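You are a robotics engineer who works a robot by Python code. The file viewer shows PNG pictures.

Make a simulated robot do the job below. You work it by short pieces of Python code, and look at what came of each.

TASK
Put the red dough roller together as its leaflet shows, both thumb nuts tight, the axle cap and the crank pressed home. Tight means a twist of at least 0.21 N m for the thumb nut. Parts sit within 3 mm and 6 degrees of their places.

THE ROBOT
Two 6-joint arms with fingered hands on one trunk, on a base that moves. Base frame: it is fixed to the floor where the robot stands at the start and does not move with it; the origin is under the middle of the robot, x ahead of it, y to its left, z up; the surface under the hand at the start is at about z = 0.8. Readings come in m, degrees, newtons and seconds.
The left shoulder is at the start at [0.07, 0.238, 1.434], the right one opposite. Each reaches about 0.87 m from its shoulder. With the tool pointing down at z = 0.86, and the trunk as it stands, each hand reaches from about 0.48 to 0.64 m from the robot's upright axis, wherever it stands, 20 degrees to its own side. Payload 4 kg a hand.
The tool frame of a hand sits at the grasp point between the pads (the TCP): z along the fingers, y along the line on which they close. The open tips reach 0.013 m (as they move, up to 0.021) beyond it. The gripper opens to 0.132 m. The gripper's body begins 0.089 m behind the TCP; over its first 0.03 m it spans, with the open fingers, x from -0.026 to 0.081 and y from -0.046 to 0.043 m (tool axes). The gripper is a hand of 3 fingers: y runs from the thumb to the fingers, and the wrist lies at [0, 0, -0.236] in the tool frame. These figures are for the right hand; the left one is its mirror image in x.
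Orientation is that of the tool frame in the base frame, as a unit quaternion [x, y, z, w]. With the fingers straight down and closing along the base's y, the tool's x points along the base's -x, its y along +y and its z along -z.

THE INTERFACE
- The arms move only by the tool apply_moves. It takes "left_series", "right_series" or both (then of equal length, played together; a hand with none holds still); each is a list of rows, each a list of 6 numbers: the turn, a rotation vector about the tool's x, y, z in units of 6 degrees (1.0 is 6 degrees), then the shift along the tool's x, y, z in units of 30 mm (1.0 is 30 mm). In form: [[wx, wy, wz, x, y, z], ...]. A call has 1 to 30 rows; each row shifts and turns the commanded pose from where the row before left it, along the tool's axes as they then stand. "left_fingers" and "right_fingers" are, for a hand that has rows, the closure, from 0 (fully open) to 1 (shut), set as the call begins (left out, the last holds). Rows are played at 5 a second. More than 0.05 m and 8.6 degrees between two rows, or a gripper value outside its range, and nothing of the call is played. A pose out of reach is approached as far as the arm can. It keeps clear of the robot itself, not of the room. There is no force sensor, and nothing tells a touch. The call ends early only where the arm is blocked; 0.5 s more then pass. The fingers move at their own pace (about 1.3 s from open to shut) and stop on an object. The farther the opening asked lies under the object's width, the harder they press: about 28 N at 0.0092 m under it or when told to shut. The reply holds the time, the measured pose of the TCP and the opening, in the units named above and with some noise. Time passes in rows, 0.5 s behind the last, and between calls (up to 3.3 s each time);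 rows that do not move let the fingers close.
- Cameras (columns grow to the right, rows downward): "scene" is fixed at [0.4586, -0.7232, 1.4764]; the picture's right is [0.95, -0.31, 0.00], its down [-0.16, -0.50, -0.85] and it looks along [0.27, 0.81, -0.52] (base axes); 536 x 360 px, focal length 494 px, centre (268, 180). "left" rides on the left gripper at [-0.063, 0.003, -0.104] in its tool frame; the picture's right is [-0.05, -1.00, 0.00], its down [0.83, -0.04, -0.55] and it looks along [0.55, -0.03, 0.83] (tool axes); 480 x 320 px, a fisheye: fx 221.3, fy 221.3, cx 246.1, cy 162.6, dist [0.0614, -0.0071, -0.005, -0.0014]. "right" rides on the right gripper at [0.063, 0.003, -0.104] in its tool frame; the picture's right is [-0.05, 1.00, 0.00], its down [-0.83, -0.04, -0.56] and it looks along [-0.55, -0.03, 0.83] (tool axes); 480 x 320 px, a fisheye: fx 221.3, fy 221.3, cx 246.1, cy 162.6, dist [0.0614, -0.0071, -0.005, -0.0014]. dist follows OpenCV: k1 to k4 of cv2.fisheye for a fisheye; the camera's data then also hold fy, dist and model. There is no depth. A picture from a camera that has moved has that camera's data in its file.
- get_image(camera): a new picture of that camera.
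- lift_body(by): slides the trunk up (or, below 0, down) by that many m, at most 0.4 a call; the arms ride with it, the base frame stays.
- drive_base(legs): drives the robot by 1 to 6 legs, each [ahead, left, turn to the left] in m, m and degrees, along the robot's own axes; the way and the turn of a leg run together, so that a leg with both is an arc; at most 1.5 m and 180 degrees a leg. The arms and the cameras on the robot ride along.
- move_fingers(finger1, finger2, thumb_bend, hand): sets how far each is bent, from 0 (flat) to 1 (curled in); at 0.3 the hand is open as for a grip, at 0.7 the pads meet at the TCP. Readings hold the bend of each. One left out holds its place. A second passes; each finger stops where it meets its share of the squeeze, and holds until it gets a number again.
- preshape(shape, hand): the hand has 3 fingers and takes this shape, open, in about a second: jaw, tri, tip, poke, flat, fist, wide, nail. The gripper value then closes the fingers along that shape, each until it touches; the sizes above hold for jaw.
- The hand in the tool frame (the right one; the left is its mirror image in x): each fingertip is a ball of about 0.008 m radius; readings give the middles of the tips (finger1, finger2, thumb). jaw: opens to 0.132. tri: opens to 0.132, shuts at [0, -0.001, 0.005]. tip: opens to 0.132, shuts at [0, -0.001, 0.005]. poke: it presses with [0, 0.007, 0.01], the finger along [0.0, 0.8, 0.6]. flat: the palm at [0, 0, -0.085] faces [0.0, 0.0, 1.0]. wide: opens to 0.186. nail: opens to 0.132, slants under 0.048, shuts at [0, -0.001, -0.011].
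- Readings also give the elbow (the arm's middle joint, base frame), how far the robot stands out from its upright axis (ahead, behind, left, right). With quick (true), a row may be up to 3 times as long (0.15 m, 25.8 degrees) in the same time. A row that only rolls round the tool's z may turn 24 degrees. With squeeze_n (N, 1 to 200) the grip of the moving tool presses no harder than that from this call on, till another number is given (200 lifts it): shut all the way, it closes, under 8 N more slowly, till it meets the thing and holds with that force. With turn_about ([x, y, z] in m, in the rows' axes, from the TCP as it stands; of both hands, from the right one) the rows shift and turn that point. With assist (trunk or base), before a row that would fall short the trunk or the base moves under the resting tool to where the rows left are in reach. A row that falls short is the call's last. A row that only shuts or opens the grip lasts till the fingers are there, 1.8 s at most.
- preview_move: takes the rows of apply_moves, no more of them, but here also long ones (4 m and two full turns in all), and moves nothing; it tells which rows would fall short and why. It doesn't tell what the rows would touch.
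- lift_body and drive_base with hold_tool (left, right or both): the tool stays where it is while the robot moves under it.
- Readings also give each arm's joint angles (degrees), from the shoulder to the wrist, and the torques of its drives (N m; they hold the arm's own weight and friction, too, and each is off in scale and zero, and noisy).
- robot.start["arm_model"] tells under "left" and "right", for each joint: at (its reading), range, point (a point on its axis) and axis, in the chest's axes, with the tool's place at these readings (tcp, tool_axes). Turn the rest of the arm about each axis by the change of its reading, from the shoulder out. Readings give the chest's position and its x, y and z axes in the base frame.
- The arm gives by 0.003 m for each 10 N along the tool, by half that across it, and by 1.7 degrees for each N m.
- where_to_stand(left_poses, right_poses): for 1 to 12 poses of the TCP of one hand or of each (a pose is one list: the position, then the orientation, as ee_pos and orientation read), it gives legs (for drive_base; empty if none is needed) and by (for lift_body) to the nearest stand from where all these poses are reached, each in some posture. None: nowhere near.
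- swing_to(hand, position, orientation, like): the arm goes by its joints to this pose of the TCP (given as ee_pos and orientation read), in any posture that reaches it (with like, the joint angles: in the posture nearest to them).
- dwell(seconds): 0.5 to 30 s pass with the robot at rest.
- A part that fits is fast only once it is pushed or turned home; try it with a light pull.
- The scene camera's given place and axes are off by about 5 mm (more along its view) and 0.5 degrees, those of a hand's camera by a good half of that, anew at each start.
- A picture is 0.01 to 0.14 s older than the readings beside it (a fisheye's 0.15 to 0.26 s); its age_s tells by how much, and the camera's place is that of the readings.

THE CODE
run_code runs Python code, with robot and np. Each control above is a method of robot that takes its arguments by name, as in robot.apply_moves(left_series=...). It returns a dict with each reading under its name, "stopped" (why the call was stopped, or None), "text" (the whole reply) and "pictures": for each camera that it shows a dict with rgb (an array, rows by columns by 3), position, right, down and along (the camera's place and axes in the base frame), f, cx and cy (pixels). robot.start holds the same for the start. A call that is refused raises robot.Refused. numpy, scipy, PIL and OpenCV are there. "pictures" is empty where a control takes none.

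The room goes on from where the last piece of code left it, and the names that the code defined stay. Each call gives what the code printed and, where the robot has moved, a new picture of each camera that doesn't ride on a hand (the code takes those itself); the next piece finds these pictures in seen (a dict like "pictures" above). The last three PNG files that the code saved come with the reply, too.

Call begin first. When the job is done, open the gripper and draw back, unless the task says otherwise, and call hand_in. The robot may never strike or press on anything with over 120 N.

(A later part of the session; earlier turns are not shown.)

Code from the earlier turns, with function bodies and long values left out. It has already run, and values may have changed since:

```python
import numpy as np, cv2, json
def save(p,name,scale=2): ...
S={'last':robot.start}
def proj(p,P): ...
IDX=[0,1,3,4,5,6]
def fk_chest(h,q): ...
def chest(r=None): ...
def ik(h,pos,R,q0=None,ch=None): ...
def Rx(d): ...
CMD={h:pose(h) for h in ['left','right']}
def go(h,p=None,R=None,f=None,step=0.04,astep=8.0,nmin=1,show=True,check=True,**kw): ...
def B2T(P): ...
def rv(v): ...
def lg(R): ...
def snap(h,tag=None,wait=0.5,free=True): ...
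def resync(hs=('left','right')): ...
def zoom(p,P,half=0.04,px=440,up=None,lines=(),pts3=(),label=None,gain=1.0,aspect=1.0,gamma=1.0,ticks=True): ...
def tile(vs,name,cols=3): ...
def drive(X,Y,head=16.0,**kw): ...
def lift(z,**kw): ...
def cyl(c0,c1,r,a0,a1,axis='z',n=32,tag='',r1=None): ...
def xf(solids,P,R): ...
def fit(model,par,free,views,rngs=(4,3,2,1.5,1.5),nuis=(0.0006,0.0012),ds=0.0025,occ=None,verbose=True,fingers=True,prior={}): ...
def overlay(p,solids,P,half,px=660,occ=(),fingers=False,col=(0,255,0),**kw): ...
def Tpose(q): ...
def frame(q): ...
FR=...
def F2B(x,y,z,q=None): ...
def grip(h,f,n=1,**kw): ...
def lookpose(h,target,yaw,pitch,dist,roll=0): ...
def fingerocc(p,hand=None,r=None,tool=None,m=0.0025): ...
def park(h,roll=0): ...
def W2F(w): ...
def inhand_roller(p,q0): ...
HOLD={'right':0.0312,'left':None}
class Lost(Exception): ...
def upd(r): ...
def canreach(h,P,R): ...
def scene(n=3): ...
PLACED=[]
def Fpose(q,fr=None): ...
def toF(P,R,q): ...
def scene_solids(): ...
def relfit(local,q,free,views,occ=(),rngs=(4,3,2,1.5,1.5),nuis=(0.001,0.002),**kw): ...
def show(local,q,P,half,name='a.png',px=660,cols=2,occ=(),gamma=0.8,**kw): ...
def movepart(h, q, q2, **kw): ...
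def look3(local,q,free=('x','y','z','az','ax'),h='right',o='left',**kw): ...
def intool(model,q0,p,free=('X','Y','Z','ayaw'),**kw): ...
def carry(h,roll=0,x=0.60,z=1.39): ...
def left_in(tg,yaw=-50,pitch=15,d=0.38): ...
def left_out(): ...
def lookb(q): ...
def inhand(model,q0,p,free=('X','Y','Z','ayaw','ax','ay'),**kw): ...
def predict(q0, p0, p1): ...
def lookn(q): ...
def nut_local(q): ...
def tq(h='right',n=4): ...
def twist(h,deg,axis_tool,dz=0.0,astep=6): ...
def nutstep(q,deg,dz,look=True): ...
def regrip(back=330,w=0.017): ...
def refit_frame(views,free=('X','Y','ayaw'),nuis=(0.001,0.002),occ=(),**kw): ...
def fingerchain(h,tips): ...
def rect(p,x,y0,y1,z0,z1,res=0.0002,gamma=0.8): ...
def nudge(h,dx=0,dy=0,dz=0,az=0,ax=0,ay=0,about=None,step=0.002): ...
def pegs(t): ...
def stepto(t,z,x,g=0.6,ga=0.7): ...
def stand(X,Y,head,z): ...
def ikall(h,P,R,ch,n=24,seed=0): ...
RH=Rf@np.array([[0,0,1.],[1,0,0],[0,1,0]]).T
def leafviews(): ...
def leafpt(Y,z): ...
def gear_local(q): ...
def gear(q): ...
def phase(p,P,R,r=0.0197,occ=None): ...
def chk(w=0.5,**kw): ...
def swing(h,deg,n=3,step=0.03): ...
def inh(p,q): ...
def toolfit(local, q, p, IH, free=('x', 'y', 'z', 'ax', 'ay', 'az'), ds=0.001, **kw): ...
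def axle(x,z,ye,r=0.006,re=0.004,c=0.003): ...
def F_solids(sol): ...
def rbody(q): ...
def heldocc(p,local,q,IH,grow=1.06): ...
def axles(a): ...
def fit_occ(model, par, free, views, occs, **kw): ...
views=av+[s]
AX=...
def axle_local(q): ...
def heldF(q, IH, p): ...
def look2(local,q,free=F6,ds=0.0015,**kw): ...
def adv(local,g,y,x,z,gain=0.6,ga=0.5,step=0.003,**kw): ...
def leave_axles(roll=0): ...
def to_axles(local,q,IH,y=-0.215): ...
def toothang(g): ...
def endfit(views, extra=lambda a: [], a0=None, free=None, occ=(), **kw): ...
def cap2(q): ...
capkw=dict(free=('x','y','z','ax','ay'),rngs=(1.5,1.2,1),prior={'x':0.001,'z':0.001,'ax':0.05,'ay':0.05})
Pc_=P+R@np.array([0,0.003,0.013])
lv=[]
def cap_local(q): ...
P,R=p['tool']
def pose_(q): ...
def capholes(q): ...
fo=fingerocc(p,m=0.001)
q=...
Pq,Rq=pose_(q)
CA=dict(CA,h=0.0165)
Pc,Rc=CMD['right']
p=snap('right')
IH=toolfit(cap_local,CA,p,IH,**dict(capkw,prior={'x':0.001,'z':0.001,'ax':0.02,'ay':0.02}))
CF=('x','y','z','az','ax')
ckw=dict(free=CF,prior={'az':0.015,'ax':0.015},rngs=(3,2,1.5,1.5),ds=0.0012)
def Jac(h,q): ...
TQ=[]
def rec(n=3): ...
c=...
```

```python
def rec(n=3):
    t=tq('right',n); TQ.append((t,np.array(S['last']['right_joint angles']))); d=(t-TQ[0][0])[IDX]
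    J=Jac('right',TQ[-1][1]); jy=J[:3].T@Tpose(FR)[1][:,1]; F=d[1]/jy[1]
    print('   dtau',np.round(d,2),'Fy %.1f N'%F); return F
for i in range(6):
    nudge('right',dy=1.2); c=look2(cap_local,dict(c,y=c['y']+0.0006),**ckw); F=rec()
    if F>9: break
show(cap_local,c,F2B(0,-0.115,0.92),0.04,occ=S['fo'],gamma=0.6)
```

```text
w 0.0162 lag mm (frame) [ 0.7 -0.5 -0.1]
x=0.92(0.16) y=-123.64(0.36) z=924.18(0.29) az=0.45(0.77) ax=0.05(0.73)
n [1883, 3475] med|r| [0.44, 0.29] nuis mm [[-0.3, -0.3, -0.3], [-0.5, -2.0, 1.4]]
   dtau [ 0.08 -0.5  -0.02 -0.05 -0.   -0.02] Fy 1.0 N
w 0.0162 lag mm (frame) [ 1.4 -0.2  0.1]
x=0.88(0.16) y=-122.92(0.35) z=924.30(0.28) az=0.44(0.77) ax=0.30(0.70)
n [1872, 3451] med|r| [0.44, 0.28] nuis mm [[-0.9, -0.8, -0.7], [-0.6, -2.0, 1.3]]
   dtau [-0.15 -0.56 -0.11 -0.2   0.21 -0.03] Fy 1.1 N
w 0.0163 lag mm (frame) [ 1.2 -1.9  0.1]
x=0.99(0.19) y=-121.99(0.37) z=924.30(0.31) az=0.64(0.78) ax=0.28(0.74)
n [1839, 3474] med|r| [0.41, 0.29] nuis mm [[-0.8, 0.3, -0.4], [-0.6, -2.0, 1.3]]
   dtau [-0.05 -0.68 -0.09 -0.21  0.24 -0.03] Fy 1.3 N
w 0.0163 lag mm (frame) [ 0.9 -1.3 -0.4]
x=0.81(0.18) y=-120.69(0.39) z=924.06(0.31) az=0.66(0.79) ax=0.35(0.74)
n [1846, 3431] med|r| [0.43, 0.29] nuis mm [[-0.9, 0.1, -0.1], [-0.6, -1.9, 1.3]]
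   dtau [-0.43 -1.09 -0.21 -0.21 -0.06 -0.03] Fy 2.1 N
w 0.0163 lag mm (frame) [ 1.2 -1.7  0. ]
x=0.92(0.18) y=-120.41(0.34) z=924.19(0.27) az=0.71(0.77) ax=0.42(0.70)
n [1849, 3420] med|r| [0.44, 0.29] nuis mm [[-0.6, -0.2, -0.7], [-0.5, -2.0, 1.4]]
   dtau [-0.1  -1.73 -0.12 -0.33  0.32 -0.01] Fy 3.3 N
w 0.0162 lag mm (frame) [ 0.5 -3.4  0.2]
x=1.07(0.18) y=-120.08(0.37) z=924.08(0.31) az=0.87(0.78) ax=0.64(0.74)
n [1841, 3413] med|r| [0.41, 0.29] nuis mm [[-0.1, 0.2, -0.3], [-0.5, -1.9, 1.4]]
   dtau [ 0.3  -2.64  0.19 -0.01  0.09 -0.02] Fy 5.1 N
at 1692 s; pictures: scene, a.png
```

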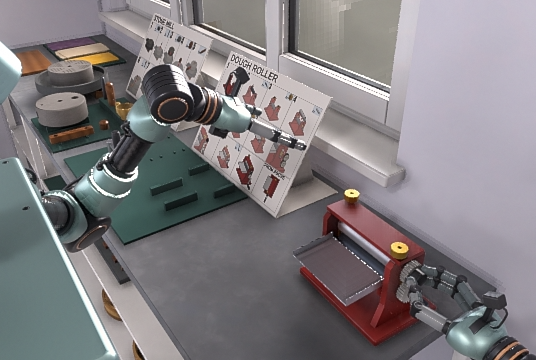

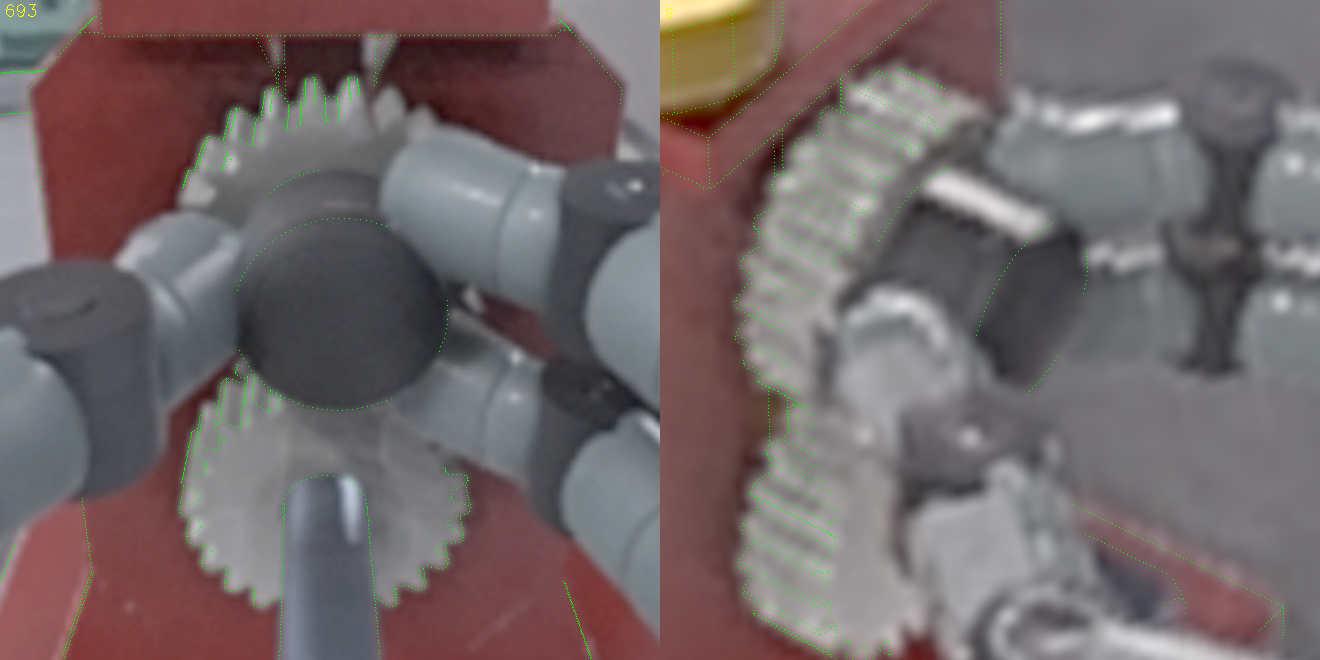

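```python
s_now=scene(); s_old=views[-1]
tg=F2B(0,0.085,0.915)
for yaw,pitch,d,roll in ((-20,45,0.24,180),(-30,50,0.24,180),(-40,45,0.25,0),(-20,50,0.24,0),(-50,55,0.24,0),(-60,40,0.25,0)):
    Pl,Rl=lookpose('left',tg,yaw,pitch,d,roll); print(yaw,pitch,roll,np.round(B2T(Pl),3),np.round(B2T(Pl-Rl[:,2]*0.236),3),canreach('left',Pl,Rl)[:90],np.round(ik('left',Pl,Rl)[0]))
sol=scene_solids()
tile([zoom(s_old,F2B(-0.01,0.07,0.915),0.03,600,gamma=0.7),zoom(s_now,F2B(-0.01,0.07,0.915),0.03,600,gamma=0.7),overlay(s_old,sol,F2B(-0.01,0.07,0.915),0.03,600,gamma=0.7),overlay(s_now,sol,F2B(-0.01,0.07,0.915),0.03,600,gamma=0.7)],'a.png',2)
```

```text
-20 45 180 [ 0.71  -0.199  1.   ] [ 0.672 -0.174  1.231] left hand would fall short: row 4, 5, 6, 7, 8, 9, 10, 11, 12, 13 (row 4: joint 5 at its en [  32.  -23.    0.  122.  -50. -115.  172.]
-30 50 180 [ 0.726 -0.192  1.007] [ 0.708 -0.175  1.242] left hand would fall short: row 4, 5, 6, 7, 8, 9, 10, 11, 12 (row 4: joint 5 at its end (1 [  36.  -23.    0.  116.  -51. -115.  172.]
-40 45 0 [ 0.736 -0.177  1.016] [0.604 0.013 1.062] every row is in reach [ 15.  49.   0. 102. 111. -56.  34.]
-20 50 0 [ 0.726 -0.208  1.016] [ 0.541 -0.078  1.082] every row is in reach [  7.  50.   0. 125.  68. -44.  79.]
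-50 55 0 [ 0.76  -0.192  1.022] [0.668 0.008 1.107] every row is in reach [ 34.  36.   0.  89.  96. -83.  36.]
-60 40 0 [ 0.763 -0.156  1.008] [0.703 0.071 1.033] every row is in reach [ 38.  35.   0.  66. 113. -92.  14.]
at 1692 s; pictures: scene, a.png
```

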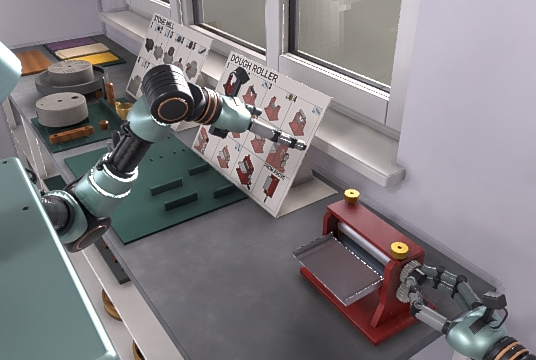

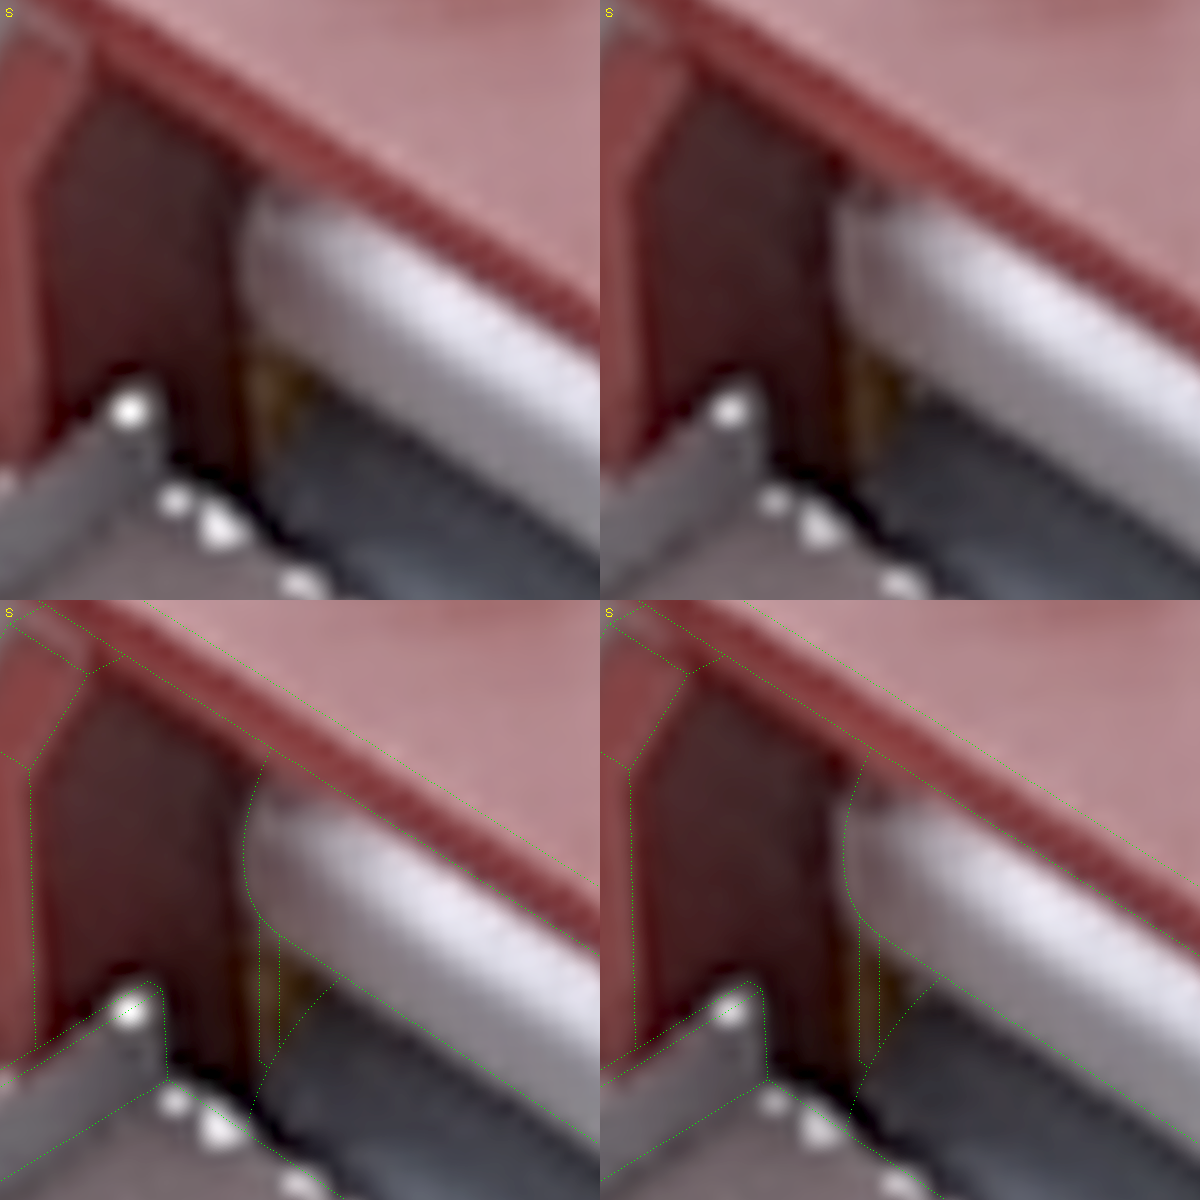

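```python
def rollery(s):
    oth=frame(FR)+[x for k,(f,q) in enumerate(PLACED) if k not in(0,3) for x in xf(f(q),*Fpose(q))]
    def m(a):
        q0=dict(PLACED[0][1],y=a['r1']); q3=dict(PLACED[3][1],y=a['r2'])
        return oth+xf(rbody(q0),*Fpose(q0))+xf(rbody(q3),*Fpose(q3))
    a=fit(m,dict(r1=0,r2=0),['r1','r2'],s if isinstance(s,list) else [s],nuis=(0.001,0.002),ds=0.001,verbose=False,occ=S['fo']); print('   roller shifts mm',np.round([a['r1']*1000,a['r2']*1000],2)); return a
rollery(s_old); rollery(s_now)
for i in range(9):
    nudge('right',dy=-1.3); c=look2(cap_local,dict(c,y=c['y']-0.0006),**ckw); F=rec(2); rollery(scene())
    if F<-4 or c['y']<-0.1275: break
show(cap_local,c,F2B(0,-0.115,0.92),0.04,occ=S['fo'],gamma=0.6) if False else None
```

```text
roller shifts mm [ 2.6  -0.32]
   roller shifts mm [1.18 0.9 ]
w 0.0161 lag mm (frame) [ 0.6 -2.1  0.3]
x=1.13(0.19) y=-120.05(0.38) z=924.11(0.32) az=0.99(0.79) ax=0.79(0.74)
n [1845, 3417] med|r| [0.4, 0.29] nuis mm [[-0.2, 0.4, -0.5], [-0.5, -1.8, 1.4]]
   dtau [ 0.32 -1.93  0.45  0.17  0.31 -0.07] Fy 3.7 N
   roller shifts mm [1.07 0.88]
w 0.0165 lag mm (frame) [ 0.7 -1.1  0.7]
x=0.98(0.19) y=-120.42(0.38) z=924.52(0.30) az=1.01(0.78) ax=0.80(0.71)
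n [1873, 3424] med|r| [0.46, 0.3] nuis mm [[-0.7, 0.2, -0.6], [-0.5, -1.8, 1.4]]
   dtau [ 1.07 -1.67  0.77  0.45  0.14 -0.06] Fy 3.2 N
   roller shifts mm [0.94 0.89]
w 0.0165 lag mm (frame) [ 0.6 -0.8  0.4]
x=0.98(0.19) y=-121.72(0.38) z=924.61(0.30) az=1.08(0.78) ax=0.96(0.71)
n [1867, 3449] med|r| [0.44, 0.29] nuis mm [[-0.6, 0.3, -0.5], [-0.6, -1.9, 1.4]]
   dtau [ 0.42 -0.14  0.14  0.07  0.15 -0.05] Fy 0.3 N
   roller shifts mm [0.95 0.86]
w 0.0162 lag mm (frame) [ 0.4 -0.3  0.3]
x=1.15(0.16) y=-123.10(0.37) z=924.36(0.29) az=1.21(0.77) ax=1.29(0.71)
n [1854, 3449] med|r| [0.45, 0.3] nuis mm [[-0.1, -0.1, -0.5], [-0.5, -1.9, 1.4]]
   dtau [ 0.22 -0.48  0.06  0.    0.16 -0.03] Fy 0.9 N
   roller shifts mm [0.02 0.86]
w 0.0162 lag mm (frame) [-0.1  0.2 -0.3]
x=1.17(0.16) y=-123.83(0.35) z=924.06(0.29) az=1.23(0.77) ax=1.40(0.70)
n [1856, 3469] med|r| [0.44, 0.3] nuis mm [[0.5, -0.2, -0.1], [-0.6, -2.0, 1.4]]
   dtau [ 0.14 -0.22  0.09 -0.05  0.13 -0.02] Fy 0.4 N
   roller shifts mm [0.41 0.82]
w 0.0162 lag mm (frame) [ 0.  -1.1 -0. ]
x=0.79(0.18) y=-125.95(0.37) z=924.56(0.32) az=1.23(0.77) ax=1.45(0.74)
n [1826, 3528] med|r| [0.45, 0.3] nuis mm [[-0.1, 0.4, -0.0], [-0.6, -1.9, 1.4]]
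   dtau [ 0.68 -0.41  0.37  0.33 -0.01 -0.08] Fy 0.8 N
   roller shifts mm [1.16 0.77]
w 0.0162 lag mm (frame) [-0.   0.2 -0. ]
x=0.72(0.16) y=-126.00(0.35) z=924.65(0.29) az=1.22(0.76) ax=1.45(0.70)
n [1839, 3516] med|r| [0.45, 0.29] nuis mm [[-0.1, 0.4, -0.0], [-0.5, -1.8, 1.3]]
   dtau [ 0.8  -0.46  0.5   0.34  0.01 -0.03] Fy 0.9 N
   roller shifts mm [0.93 0.73]
w 0.0162 lag mm (frame) [0.7 0.3 0.7]
x=0.91(0.18) y=-127.14(0.37) z=924.57(0.30) az=1.11(0.78) ax=1.23(0.71)
n [1818, 3551] med|r| [0.44, 0.3] nuis mm [[-0.7, 0.1, -0.9], [-0.6, -1.9, 1.3]]
   dtau [-0.24 -0.18  0.27  0.03  0.04 -0.03] Fy 0.4 N
   roller shifts mm [1.2  0.71]
w 0.0159 lag mm (frame) [-0.1  0.7 -0.8]
x=0.29(0.16) y=-128.91(0.35) z=924.09(0.29) az=1.12(0.76) ax=1.22(0.71)
n [1859, 3559] med|r| [0.49, 0.3] nuis mm [[0.0, -0.6, 0.4], [-0.6, -1.8, 1.3]]
   dtau [ 0.1  -0.5   0.07 -0.    0.02 -0.02] Fy 1.0 N
   roller shifts mm [0.96 0.73]
at 1709 s; pictures: scene
```

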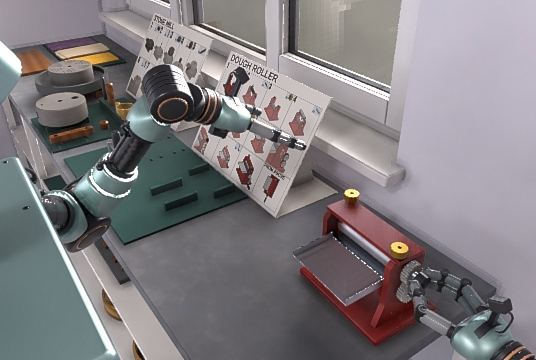

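```python
c=adv(cap_local,c,-0.1235,AX['x2'],AX['z2'],ga=0.3,step=0.0015,**ckw)
c=adv(cap_local,c,-0.1212,AX['x2'],AX['z2'],ga=0.0,step=0.0015,**ckw)
HOLD['right']=None; grip('right',W2F(0.04),4); resync(['right'])
nudge('right',dy=-12,step=0.004); nudge('right',dy=-28,step=0.014)
ckw2=dict(ckw,prior={'az':0.05,'ax':0.05})
c=look2(cap_local,c,**ckw2); c_loose=c
show(cap_local,c,F2B(0,-0.115,0.92),0.04,occ=S['fo'],gamma=0.6)
r=grip('right',1.0,5); print(r['right_fingertips'],r['right_gripper_width'])
upd(robot.preshape(shape='tri',hand='right')); r=grip('right',1.0,6); print('tri',r['right_fingertips'],r['right_gripper_width']) if False else None
```

```text
w 0.0159 lag mm (frame) [ 0.3 -0.6  0.2]
x=0.66(0.21) y=-123.95(0.39) z=924.64(0.31) az=0.75(0.78) ax=0.89(0.72)
n [1854, 3488] med|r| [0.47, 0.29] nuis mm [[-0.3, 0.2, -0.4], [-0.5, -1.9, 1.4]]
w 0.0159 lag mm (frame) [ 0.9 -0.  -0.7]
x=0.87(0.18) y=-121.08(0.38) z=924.24(0.30) az=0.62(0.78) ax=1.05(0.71)
n [1847, 3433] med|r| [0.45, 0.3] nuis mm [[-0.6, -0.5, 0.5], [-0.5, -1.8, 1.3]]
w 0.0401 lag mm (frame) [0.8 1.8 0.2]
x=0.46(0.12) y=-120.30(0.25) z=923.35(0.19) az=-1.61(0.84) ax=4.34(0.84)
n [2527, 3753] med|r| [0.43, 0.29] nuis mm [[-0.2, -0.8, 0.2], [-0.5, -1.7, 1.4]]
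[[0.0122, -0.0003, 0.0022], [-0.0119, 0.0007, 0.0035], [-0.0004, -0.0009, 0.0007]] 0.0
at 1725 s; pictures: scene, a.png
```

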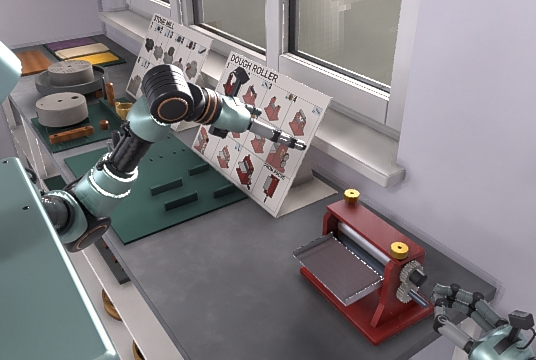

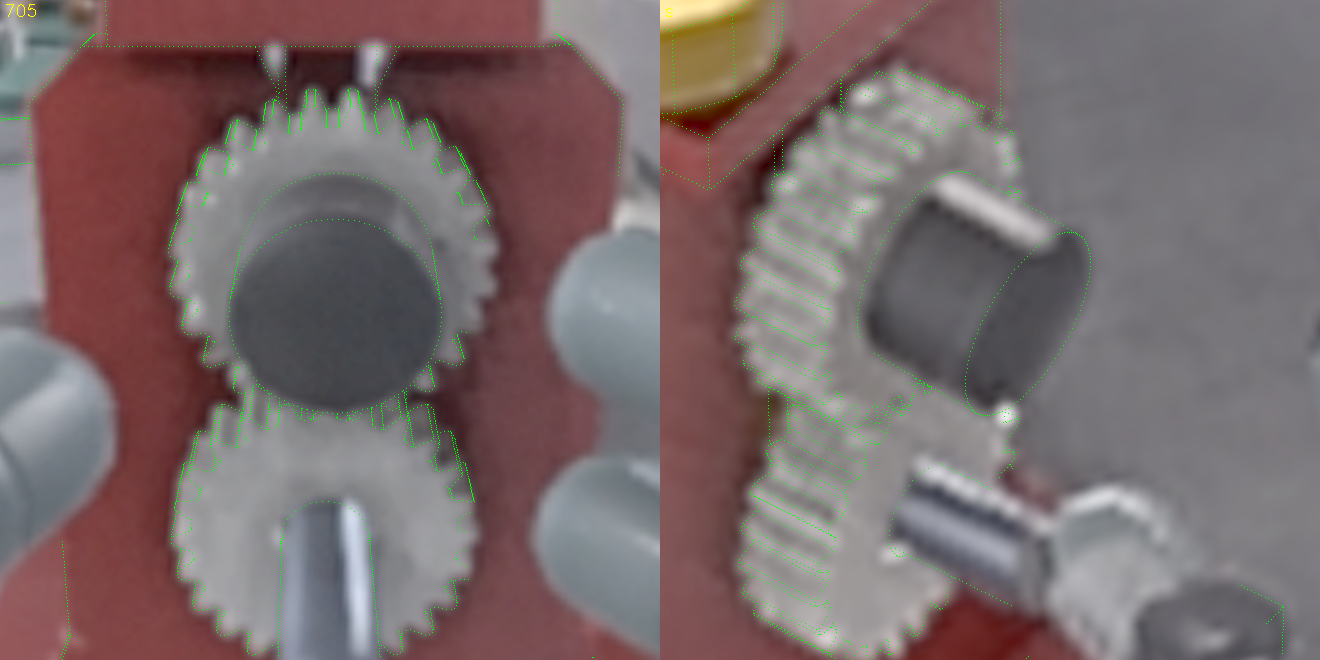

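```python
r=S['last']; print(r['right_shape'],r['right_fingertips'],r['right_gripper_width'],r['right_bend'])
resync(['right']); p=snap('right'); save(p,'a.png',2.5)
Rf=Tpose(FR)[1]; Pf=Tpose(FR)[0]
def B2F(P): d=Rf.T@(np.array(P)-Pf); return np.array([d[0],d[1],d[2]+FR['Z']])
print(B2F(CMD['right'][0]),np.round(Rf.T@CMD['right'][1],3))
```

```text
tri [[0.0125, 0.0, 0.0034], [-0.0121, -0.0002, 0.003], [-0.0001, -0.0018, 0.0015]] 0.0 [0.74, 0.74, 0.74]
[-0.0014 -0.1565  0.9236] [[-0.004  0.999  0.039]
 [-0.083 -0.04   0.996]
 [ 0.997  0.001  0.083]]
at 1726 s; pictures: scene, a.png
```

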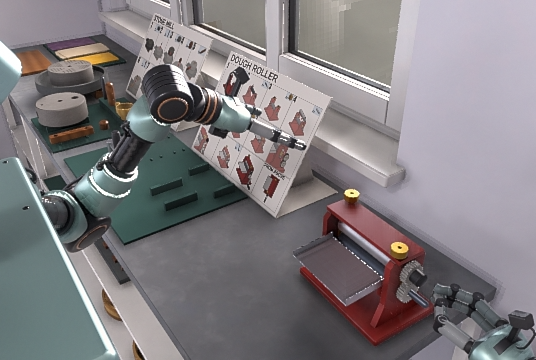

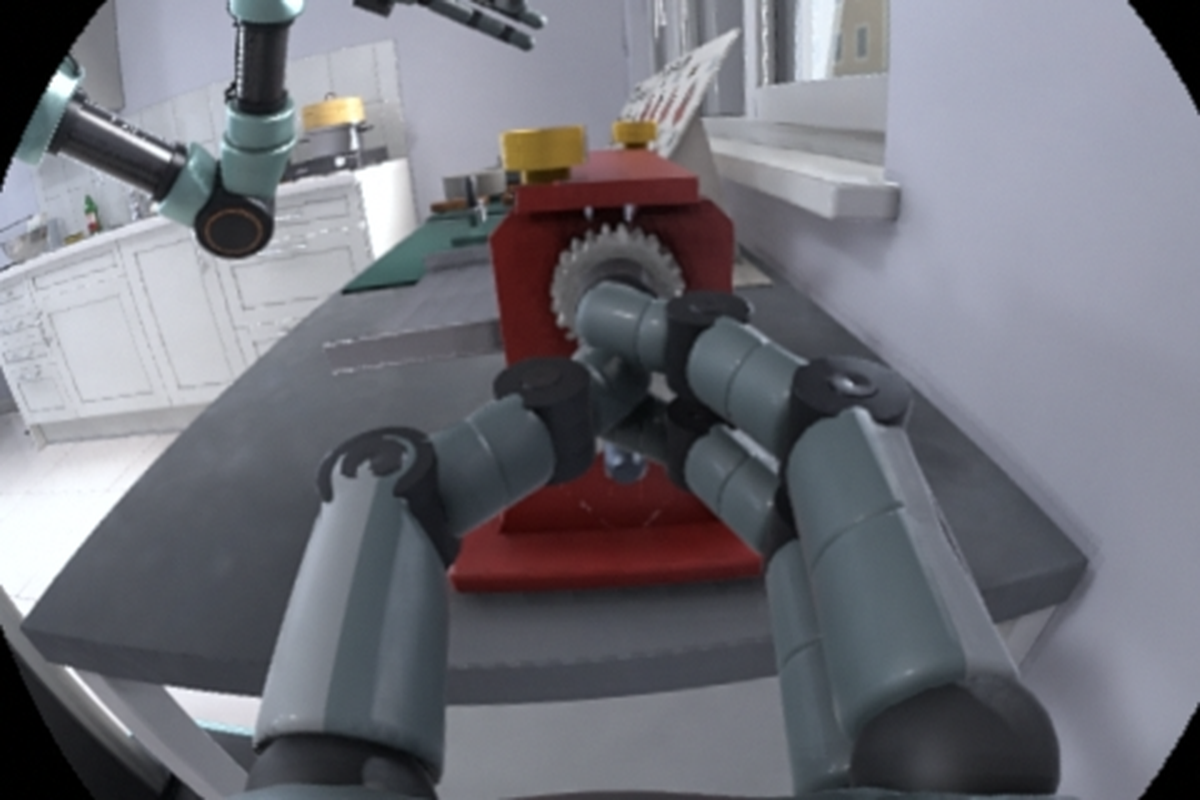

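```python
go('right',F2B(AX['x2'],-0.140,AX['z2']),RH,step=0.006,astep=2); p=snap('right')
TQ.clear(); rec(4)
ref=scene()
def state(tag=''):
    s=scene(); a=snap('right',free=False,wait=0); S['fo']=fingerocc(a)
    oth=scene_solids()
    q=fit(lambda q:oth+xf(cap_local(q),*Fpose(q)),dict(c_loose,x=AX['x2'],z=AX['z2'],az=0,ax=0),['y'],[s],nuis=(0.003,0.0003),occ=S['fo'],ds=0.0012,verbose=False,rngs=(3,2,1.5,1.5))
    v=S['fitviews'][0]; G=F2B(0,0,0.9); dv=proj(v,G)-proj(s,G)
    print(tag,'cmd y %.1f tcp'%(B2F(CMD['right'][0])[1]*1000),np.round(B2F(a['meas'][0])*1000,1),'cap y %.1f'%(q['y']*1000),'frame px shift',np.round(dv,2),S['last']['right_fingertips'])
    return s,a
state()
nudge('right',dy=6.5,step=0.003); state(); rec(2)
for i in range(8):
    nudge('right',dy=2.0); s,a=state(); F=rec(2)
    if F>17: break
tile([zoom(ref,F2B(0,-0.115,0.92),0.04,600,gamma=0.7),zoom(s,F2B(0,-0.115,0.92),0.04,600,gamma=0.7),zoom(a,F2B(0,-0.115,0.92),0.04,600,gamma=0.7)],'a.png',3)
```

```text
right t=1726.8 pos [ 0.8813 -0.2594  0.9246] err mm [ 0.1 -0.9  0.2] rot err [-0.36  0.07  0.32] w 0.0 q [41.4, 4.4, 0.0, 53.3, 93.2, -91.5, 4.7]
   dtau [0. 0. 0. 0. 0. 0.] Fy -0.0 N
 cmd y -140.4 tcp [   0.7 -140.3  924.9] cap y -121.4 frame px shift [-0.29  0.27] [[0.0125, 0.0, 0.0034], [-0.0121, -0.0002, 0.003], [-0.0001, -0.001, 0.0007]]
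 cmd y -133.9 tcp [   0.1 -134.4  923.6] cap y -121.3 frame px shift [-0.29  0.27] [[0.0125, 0.0, 0.0034], [-0.0121, -0.0002, 0.003], [-0.0001, -0.001, 0.0007]]
   dtau [-0.02 -0.17 -0.03  0.03 -0.02 -0.05] Fy 0.3 N
 cmd y -131.9 tcp [   0.6 -133.3  924. ] cap y -120.4 frame px shift [-0.31  0.27] [[0.0125, 0.0, 0.0034], [-0.0121, -0.0002, 0.003], [-0.0001, -0.001, 0.0007]]
   dtau [-0.03 -1.18  0.05 -0.08  0.03 -0.01] Fy 2.2 N
 cmd y -129.9 tcp [   1.  -132.7  923.2] cap y -120.4 frame px shift [-0.29  0.25] [[0.0116, -0.0012, 0.0034], [-0.012, -0.0012, 0.0027], [-0.0001, -0.001, 0.0007]]
   dtau [-0.24 -2.53 -0.16 -0.18  0.15  0.01] Fy 4.8 N
 cmd y -127.9 tcp [   1.1 -132.6  923.3] cap y -120.4 frame px shift [-0.28  0.28] [[0.0116, -0.0012, 0.0034], [-0.012, -0.0012, 0.0027], [-0.0001, -0.001, 0.0007]]
   dtau [ 0.39 -3.82  0.25  0.12  0.22 -0.02] Fy 7.2 N
 cmd y -125.9 tcp [   1.  -132.6  923.2] cap y -120.4 frame px shift [-0.29  0.27] [[0.0116, -0.0012, 0.0034], [-0.012, -0.0012, 0.0027], [-0.0001, -0.001, 0.0007]]
   dtau [-0.54 -5.04 -0.05 -0.22 -0.06  0.02] Fy 9.5 N
 cmd y -123.9 tcp [   1.  -132.5  923.2] cap y -120.3 frame px shift [-0.29  0.26] [[0.0116, -0.0012, 0.0034], [-0.012, -0.0012, 0.0027], [-0.0001, -0.001, 0.0007]]
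   dtau [-0.03 -6.34  0.29  0.06 -0.01 -0.04] Fy 11.9 N
 cmd y -121.9 tcp [   0.2 -131.9  924.2] cap y -120.3 frame px shift [-0.29  0.26] [[0.0116, -0.0012, 0.0034], [-0.012, -0.0012, 0.0027], [-0.0001, -0.001, 0.0007]]
   dtau [-0.38 -7.65  0.17  0.02 -0.04  0.01] Fy 14.4 N
 cmd y -119.9 tcp [   0.4 -131.8  924.2] cap y -120.3 frame px shift [-0.29  0.26] [[0.0116, -0.0012, 0.0034], [-0.012, -0.0012, 0.0027], [-0.0001, -0.001, 0.0007]]
   dtau [-0.31 -9.72  0.33 -0.1   0.06 -0.01] Fy 18.3 N
at 1742 s; pictures: scene, a.png
```

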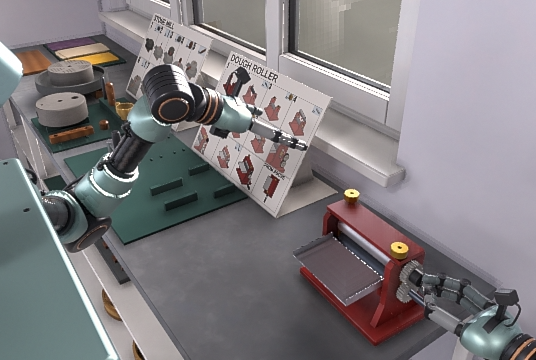

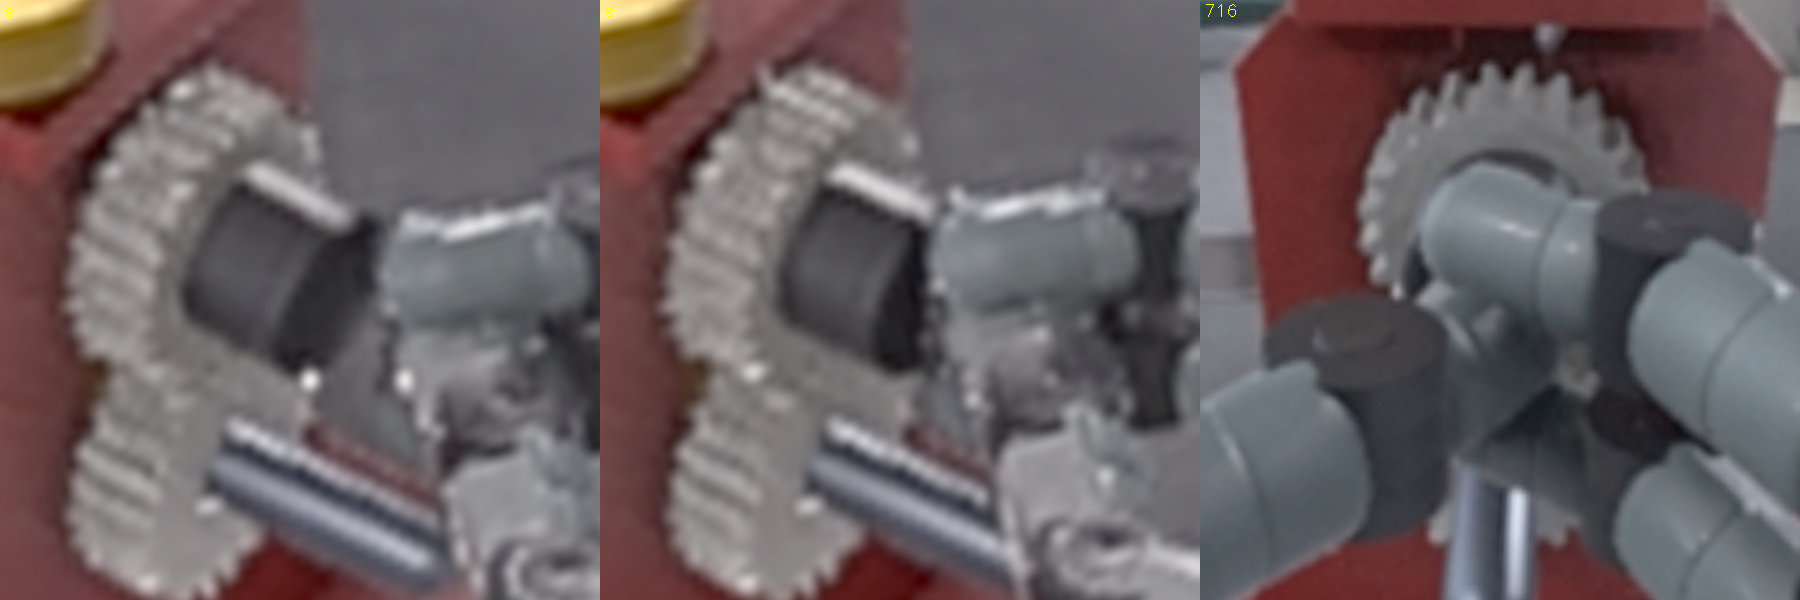

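```python
def shiftpx(s):
    fit(lambda q:scene_solids(),dict(u=0),['u'],[s],nuis=(0.003,0.0003),occ=S['fo'],verbose=False,rngs=(3,2,1.5))
    G=F2B(0,0,0.9); return proj(S['fitviews'][0],G)-proj(s,G)
d0=shiftpx(ref)
for i in range(7):
    nudge('right',dy=2.0); s,a=state(); F=rec(2)
    if F>34 or np.linalg.norm(shiftpx(s)-d0)>0.3: break
tile([zoom(ref,F2B(0,-0.115,0.92),0.04,600,gamma=0.7),zoom(s,F2B(0,-0.115,0.92),0.04,600,gamma=0.7),zoom(a,F2B(0,-0.115,0.92),0.04,600,gamma=0.7)],'a.png',3)
```

```text
cmd y -117.9 tcp [   0.6 -131.7  924.2] cap y -120.4 frame px shift [-0.29  0.29] [[0.0121, -0.0013, 0.0013], [-0.0114, -0.0009, 0.0015], [-0.0001, -0.001, 0.0007]]
   dtau [ -0.08 -11.9    0.29  -0.18   0.34  -0.01] Fy 22.3 N
 cmd y -115.9 tcp [  -0.  -131.5  923.9] cap y -120.3 frame px shift [-0.28  0.27] [[0.0121, -0.0013, 0.0013], [-0.0114, -0.0009, 0.0015], [-0.0001, -0.001, 0.0007]]
   dtau [  0.22 -13.85  -0.15  -0.32   0.49  -0.01] Fy 26.0 N
 cmd y -113.9 tcp [   0.9 -131.   923.4] cap y -120.4 frame px shift [-0.3   0.27] [[0.0121, -0.0013, 0.0013], [-0.0114, -0.0009, 0.0015], [-0.0001, -0.001, 0.0007]]
   dtau [ -1.06 -14.98  -0.71  -0.8    0.38  -0.01] Fy 28.1 N
 cmd y -111.9 tcp [   1.1 -130.8  923.4] cap y -120.4 frame px shift [-0.3   0.27] [[0.0121, -0.0013, 0.0013], [-0.0114, -0.0009, 0.0015], [0.0001, -0.0018, 0.0]]
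   dtau [ -0.13 -17.12  -0.29  -0.46   0.61  -0.01] Fy 32.0 N
 cmd y -109.9 tcp [   1.9 -128.3  923.8] cap y -120.2 frame px shift [-1.32 -0.6 ] [[0.0117, -0.0021, 0.0019], [-0.0116, -0.0016, 0.0022], [0.0, 0.0001, 0.0003]]
   dtau [ -0.36 -17.    -0.1   -0.32   0.25  -0.02] Fy 31.9 N
at 1749 s; pictures: scene, a.png
```

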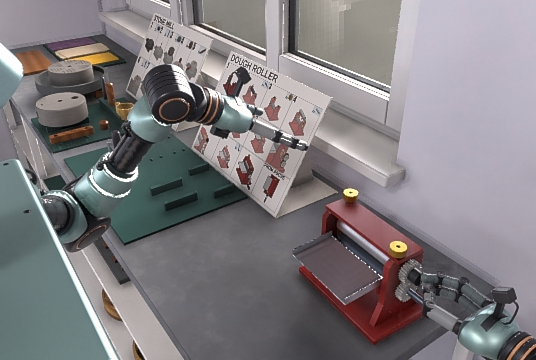

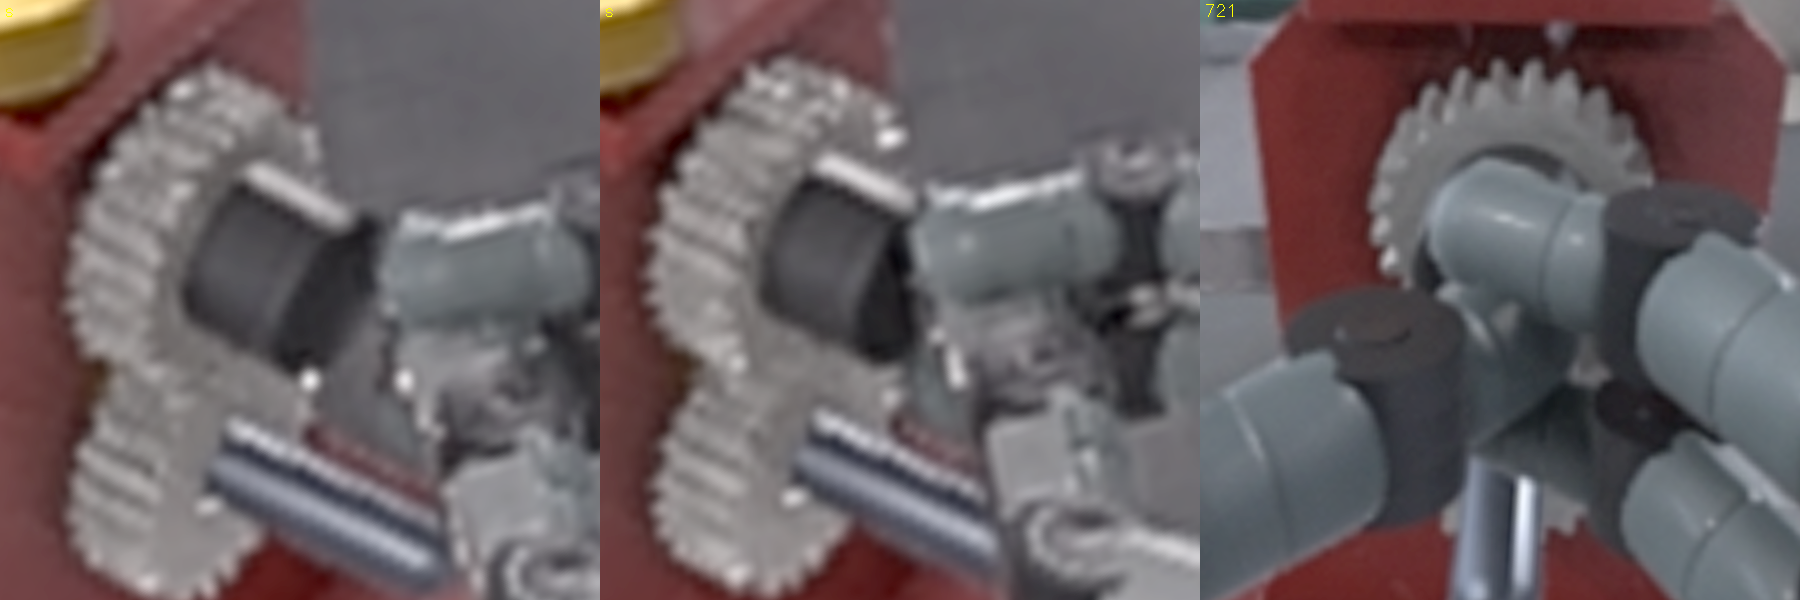

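```python
nudge('right',dy=-24,step=0.003); nudge('right',dy=-30,step=0.012)
upd(robot.preshape(shape='jaw',hand='right')); grip('right',W2F(0.046),5); resync(['right'])
FR_old=dict(FR)
def allsol(fr):
    return frame(fr)+[s for f,q in PLACED for s in xf(f(q),*Fpose(q,fr))]
def refit2(views,shift0=(0,0)):
    # the scene camera's small standing offset is taken out first, then it anchors the fit
    global FR
    fr=dict(FR,X=FR['X']+shift0[0],Y=FR['Y']+shift0[1])
    FR=fit(allsol,fr,['X','Y','ayaw'],views,rngs=(4,3,2,1.5,1.5),nuis=(0.001,0.001),occ=S['fo']); return FR
PLACED.append((cap_local,dict(c_loose,x=AX['x2'],z=AX['z2'],y=-0.1203,az=0,ax=0)))
v1=snap('right'); s=scene(); S['fo']=fingerocc(v1)
refit2([v1,s],(0,0.0025)); print({k:round(float(FR[k]-FR_old[k]),4) for k in('X','Y','ayaw')})
show(None,None,F2B(0,-0.1,0.9),0.08,occ=S['fo'])
```

```text
X=786.85(0.81) Y=-333.26(0.78) ayaw=-0.93(0.06)
n [1254, 1870] med|r| [0.49, 0.3] nuis mm [[0.2, 0.4, -0.6], [-0.2, -0.4, 1.4]]
{'X': 0.0005, 'Y': 0.0045, 'ayaw': 0.0025}
at 1756 s; pictures: scene, a.png
```

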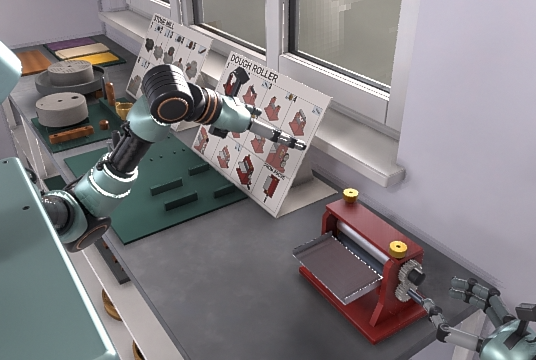

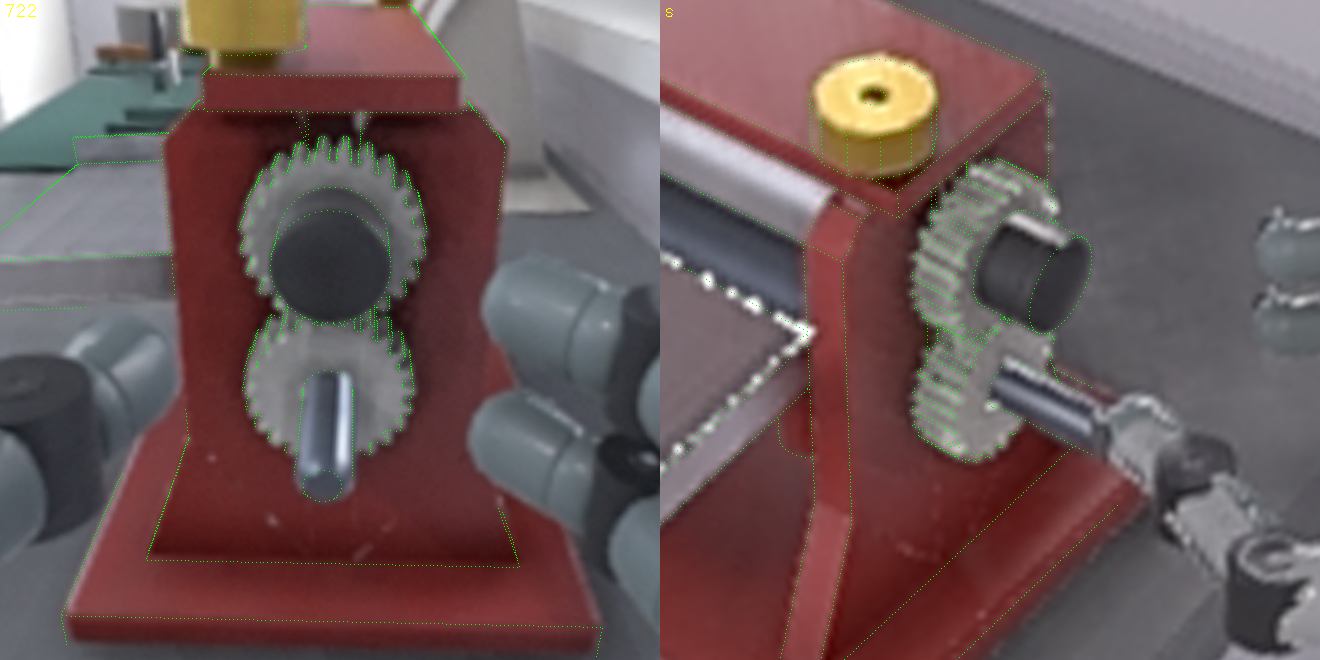

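```python
Pf,Rf=Tpose(FR); RH=Rf@np.array([[0,0,1.],[1,0,0],[0,1,0]]).T
capq=PLACED.pop()[1]
go('right',F2B(AX['x2']-0.003,-0.14,AX['z2']),RH,step=0.012,show=False); snap('right')
go('right',F2B(AX['x2']-0.003,-0.1200,AX['z2']),RH,step=0.004,show=False); a=snap('right')
c=look2(cap_local,capq,**ckw2)
TQ.clear(); rec(4)
r=grip('right',W2F(0.010),6); print(r['right_gripper_width'],r['right_fingertips'])
c=look2(cap_local,c,**ckw); rec(2); rollery(scene())
for i in range(9):
    nudge('right',dy=-1.3); c=look2(cap_local,dict(c,y=c['y']-0.0005),**ckw); F=rec(2); rollery(scene())
    if F<-5.5 or c['y']<-0.1265: break
show(cap_local,c,F2B(0,-0.115,0.92),0.04,occ=S['fo'],gamma=0.6) if False else None
```

```text
w 0.0467 lag mm (frame) [-0.4  0.4  0.2]
x=0.16(0.11) y=-120.71(0.24) z=924.36(0.20) az=-1.33(0.77) ax=0.31(0.80)
n [2265, 3375] med|r| [0.46, 0.28] nuis mm [[-0.5, 0.7, -0.4], [-0.6, -1.2, 1.4]]
   dtau [0. 0. 0. 0. 0. 0.] Fy -0.0 N
0.0182 [[0.0126, 0.0143, 0.0042], [-0.0122, 0.016, 0.0043], [0.0007, -0.0145, 0.0036]]
w 0.0182 lag mm (frame) [-0.3  0.9  0.6]
x=0.46(0.21) y=-120.95(0.46) z=923.75(0.40) az=-0.96(0.80) ax=0.50(0.74)
n [1804, 3400] med|r| [0.45, 0.29] nuis mm [[-0.1, 0.7, -0.4], [-0.4, -1.1, 1.2]]
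   dtau [-0.51  0.63 -0.34 -0.2  -0.14 -0.01] Fy -1.2 N
   roller shifts mm [0.59 0.81]
w 0.0182 lag mm (frame) [-0.3  1.9  0.6]
x=0.49(0.20) y=-122.51(0.39) z=924.06(0.35) az=-0.67(0.78) ax=0.78(0.71)
n [1837, 3413] med|r| [0.51, 0.29] nuis mm [[-0.0, 0.3, -0.5], [-0.3, -1.2, 1.2]]
   dtau [-0.64  0.84 -0.14 -0.14 -0.12 -0.  ] Fy -1.6 N
   roller shifts mm [ 1.17 -0.18]
w 0.0186 lag mm (frame) [-0.2  1.1  0.3]
x=0.59(0.20) y=-123.02(0.46) z=923.84(0.41) az=-0.41(0.80) ax=0.91(0.76)
n [1801, 3457] med|r| [0.48, 0.29] nuis mm [[-0.3, 1.2, -0.3], [-0.3, -1.2, 1.2]]
   dtau [-0.31  1.69 -0.12 -0.14  0.04 -0.01] Fy -3.2 N
   roller shifts mm [ 1.77 -1.09]
w 0.0173 lag mm (frame) [-0.2  2.1  0.2]
x=0.54(0.21) y=-123.18(0.45) z=924.06(0.38) az=-0.27(0.79) ax=0.81(0.74)
n [1828, 3450] med|r| [0.49, 0.29] nuis mm [[-0.4, 1.5, -0.2], [-0.4, -1.2, 1.2]]
   dtau [-0.16  2.15 -0.32 -0.14  0.07  0.02] Fy -4.1 N
   roller shifts mm [ 1.89 -1.1 ]
w 0.0171 lag mm (frame) [-0.2  3.2  0.3]
x=0.62(0.20) y=-123.15(0.46) z=923.92(0.38) az=-0.05(0.80) ax=0.89(0.73)
n [1841, 3463] med|r| [0.47, 0.29] nuis mm [[-0.4, 1.4, -0.3], [-0.3, -1.2, 1.2]]
   dtau [-0.18  1.46 -0.15 -0.03 -0.15 -0.04] Fy -2.8 N
   roller shifts mm [ 1.68 -1.02]
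w 0.0176 lag mm (frame) [ 0.   0.1 -0.3]
x=3.90(1.59) y=-118.56(2.08) z=921.92(1.67) az=-0.05(0.86) ax=0.90(0.86)
n [1806, 3508] med|r| [0.47, 0.29] nuis mm [[-0.3, 0.6, 0.0], [-0.4, -1.2, 1.2]]
   dtau [-0.43  0.21 -0.22 -0.08  0.    0.02] Fy -0.4 N
   roller shifts mm [ 1.14 -1.23]
w 0.0176 lag mm (frame) [-0.8  0.5 -0.9]
x=3.09(0.86) y=-114.02(1.09) z=919.15(0.87) az=-0.04(0.86) ax=0.89(0.86)
n [1801, 3528] med|r| [0.47, 0.29] nuis mm [[0.4, 0.8, 0.4], [-0.4, -1.2, 1.2]]
   dtau [-0.4   0.49 -0.39 -0.13 -0.02 -0.01] Fy -0.9 N
   roller shifts mm [ 0.97 -1.26]
w 0.0176 lag mm (frame) [ 0.6  1.2 -0.4]
x=1.04(0.90) y=-111.31(1.07) z=917.90(0.88) az=0.01(0.86) ax=0.87(0.86)
n [1829, 3546] med|r| [0.49, 0.3] nuis mm [[-0.9, 0.3, 0.2], [-0.4, -1.2, 1.2]]
   dtau [-0.45  0.44 -0.32 -0.11 -0.04 -0.01] Fy -0.8 N
   roller shifts mm [ 1.01 -1.37]
w 0.0177 lag mm (frame) [ 0.4 -0.6 -0.7]
x=0.82(0.71) y=-114.14(0.92) z=917.72(0.64) az=0.08(0.85) ax=0.79(0.86)
n [1801, 3622] med|r| [0.45, 0.3] nuis mm [[-1.2, 1.3, 0.2], [-0.3, -1.3, 1.2]]
   dtau [-0.13 -0.06  0.14  0.03  0.01 -0.  ] Fy 0.1 N
   roller shifts mm [ 0.99 -1.33]
w 0.0177 lag mm (frame) [-0.2  0.4 -0.8]
x=0.88(0.71) y=-115.00(0.91) z=917.38(0.64) az=0.21(0.85) ax=0.73(0.86)
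n [1825, 3602] med|r| [0.47, 0.3] nuis mm [[-0.5, 0.6, 0.1], [-0.4, -1.3, 1.3]]
   dtau [-0.19 -0.01 -0.16  0.05 -0.01  0.  ] Fy 0.0 N
   roller shifts mm [ 1.06 -1.33]
at 1784 s; pictures: scene
```

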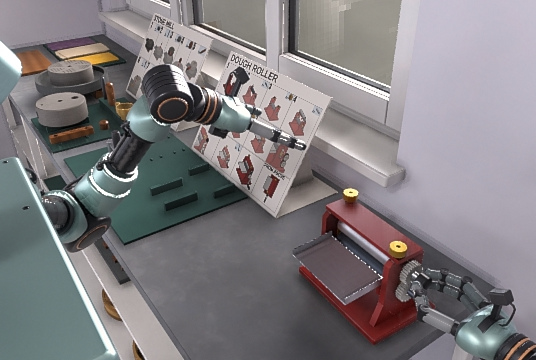

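```python
a=snap('right',free=False); s=scene(); S['fo']=fingerocc(a); print(B2F(a['meas'][0]),B2F(CMD['right'][0]),S['last']['right_fingertips'])
c=relfit(cap_local,dict(capq,y=-0.131,x=0.0005,z=0.924,az=0,ax=0),['x','y','z','az','ax'],[a,s],occ=S['fo'],prior={'az':0.02,'ax':0.02},ds=0.0012)
fv=S['fitviews']; sol=scene_solids()+xf(cap_local(c),*Fpose(c))
tile([zoom(v,F2B(0,-0.118,0.922),0.04,660,gamma=0.6) for v in fv]+[overlay(v,sol,F2B(0,-0.118,0.922),0.04,660,gamma=0.6,occ=S['fo']) for v in fv],'a.png',2)
```

```text
[-0.0029 -0.1311  0.9237] [-0.0026 -0.1315  0.9245] [[0.0119, 0.0154, 0.0038], [-0.0122, 0.016, 0.0043], [0.0007, -0.0145, 0.0036]]
x=0.46(0.18) y=-134.09(0.40) z=923.52(0.35) az=0.59(0.98) ax=0.51(0.83)
n [1879, 3620] med|r| [0.47, 0.3] nuis mm [[-0.6, 0.9, -0.0], [-0.4, -1.2, 1.3]]
at 1784 s; pictures: scene, a.png
```

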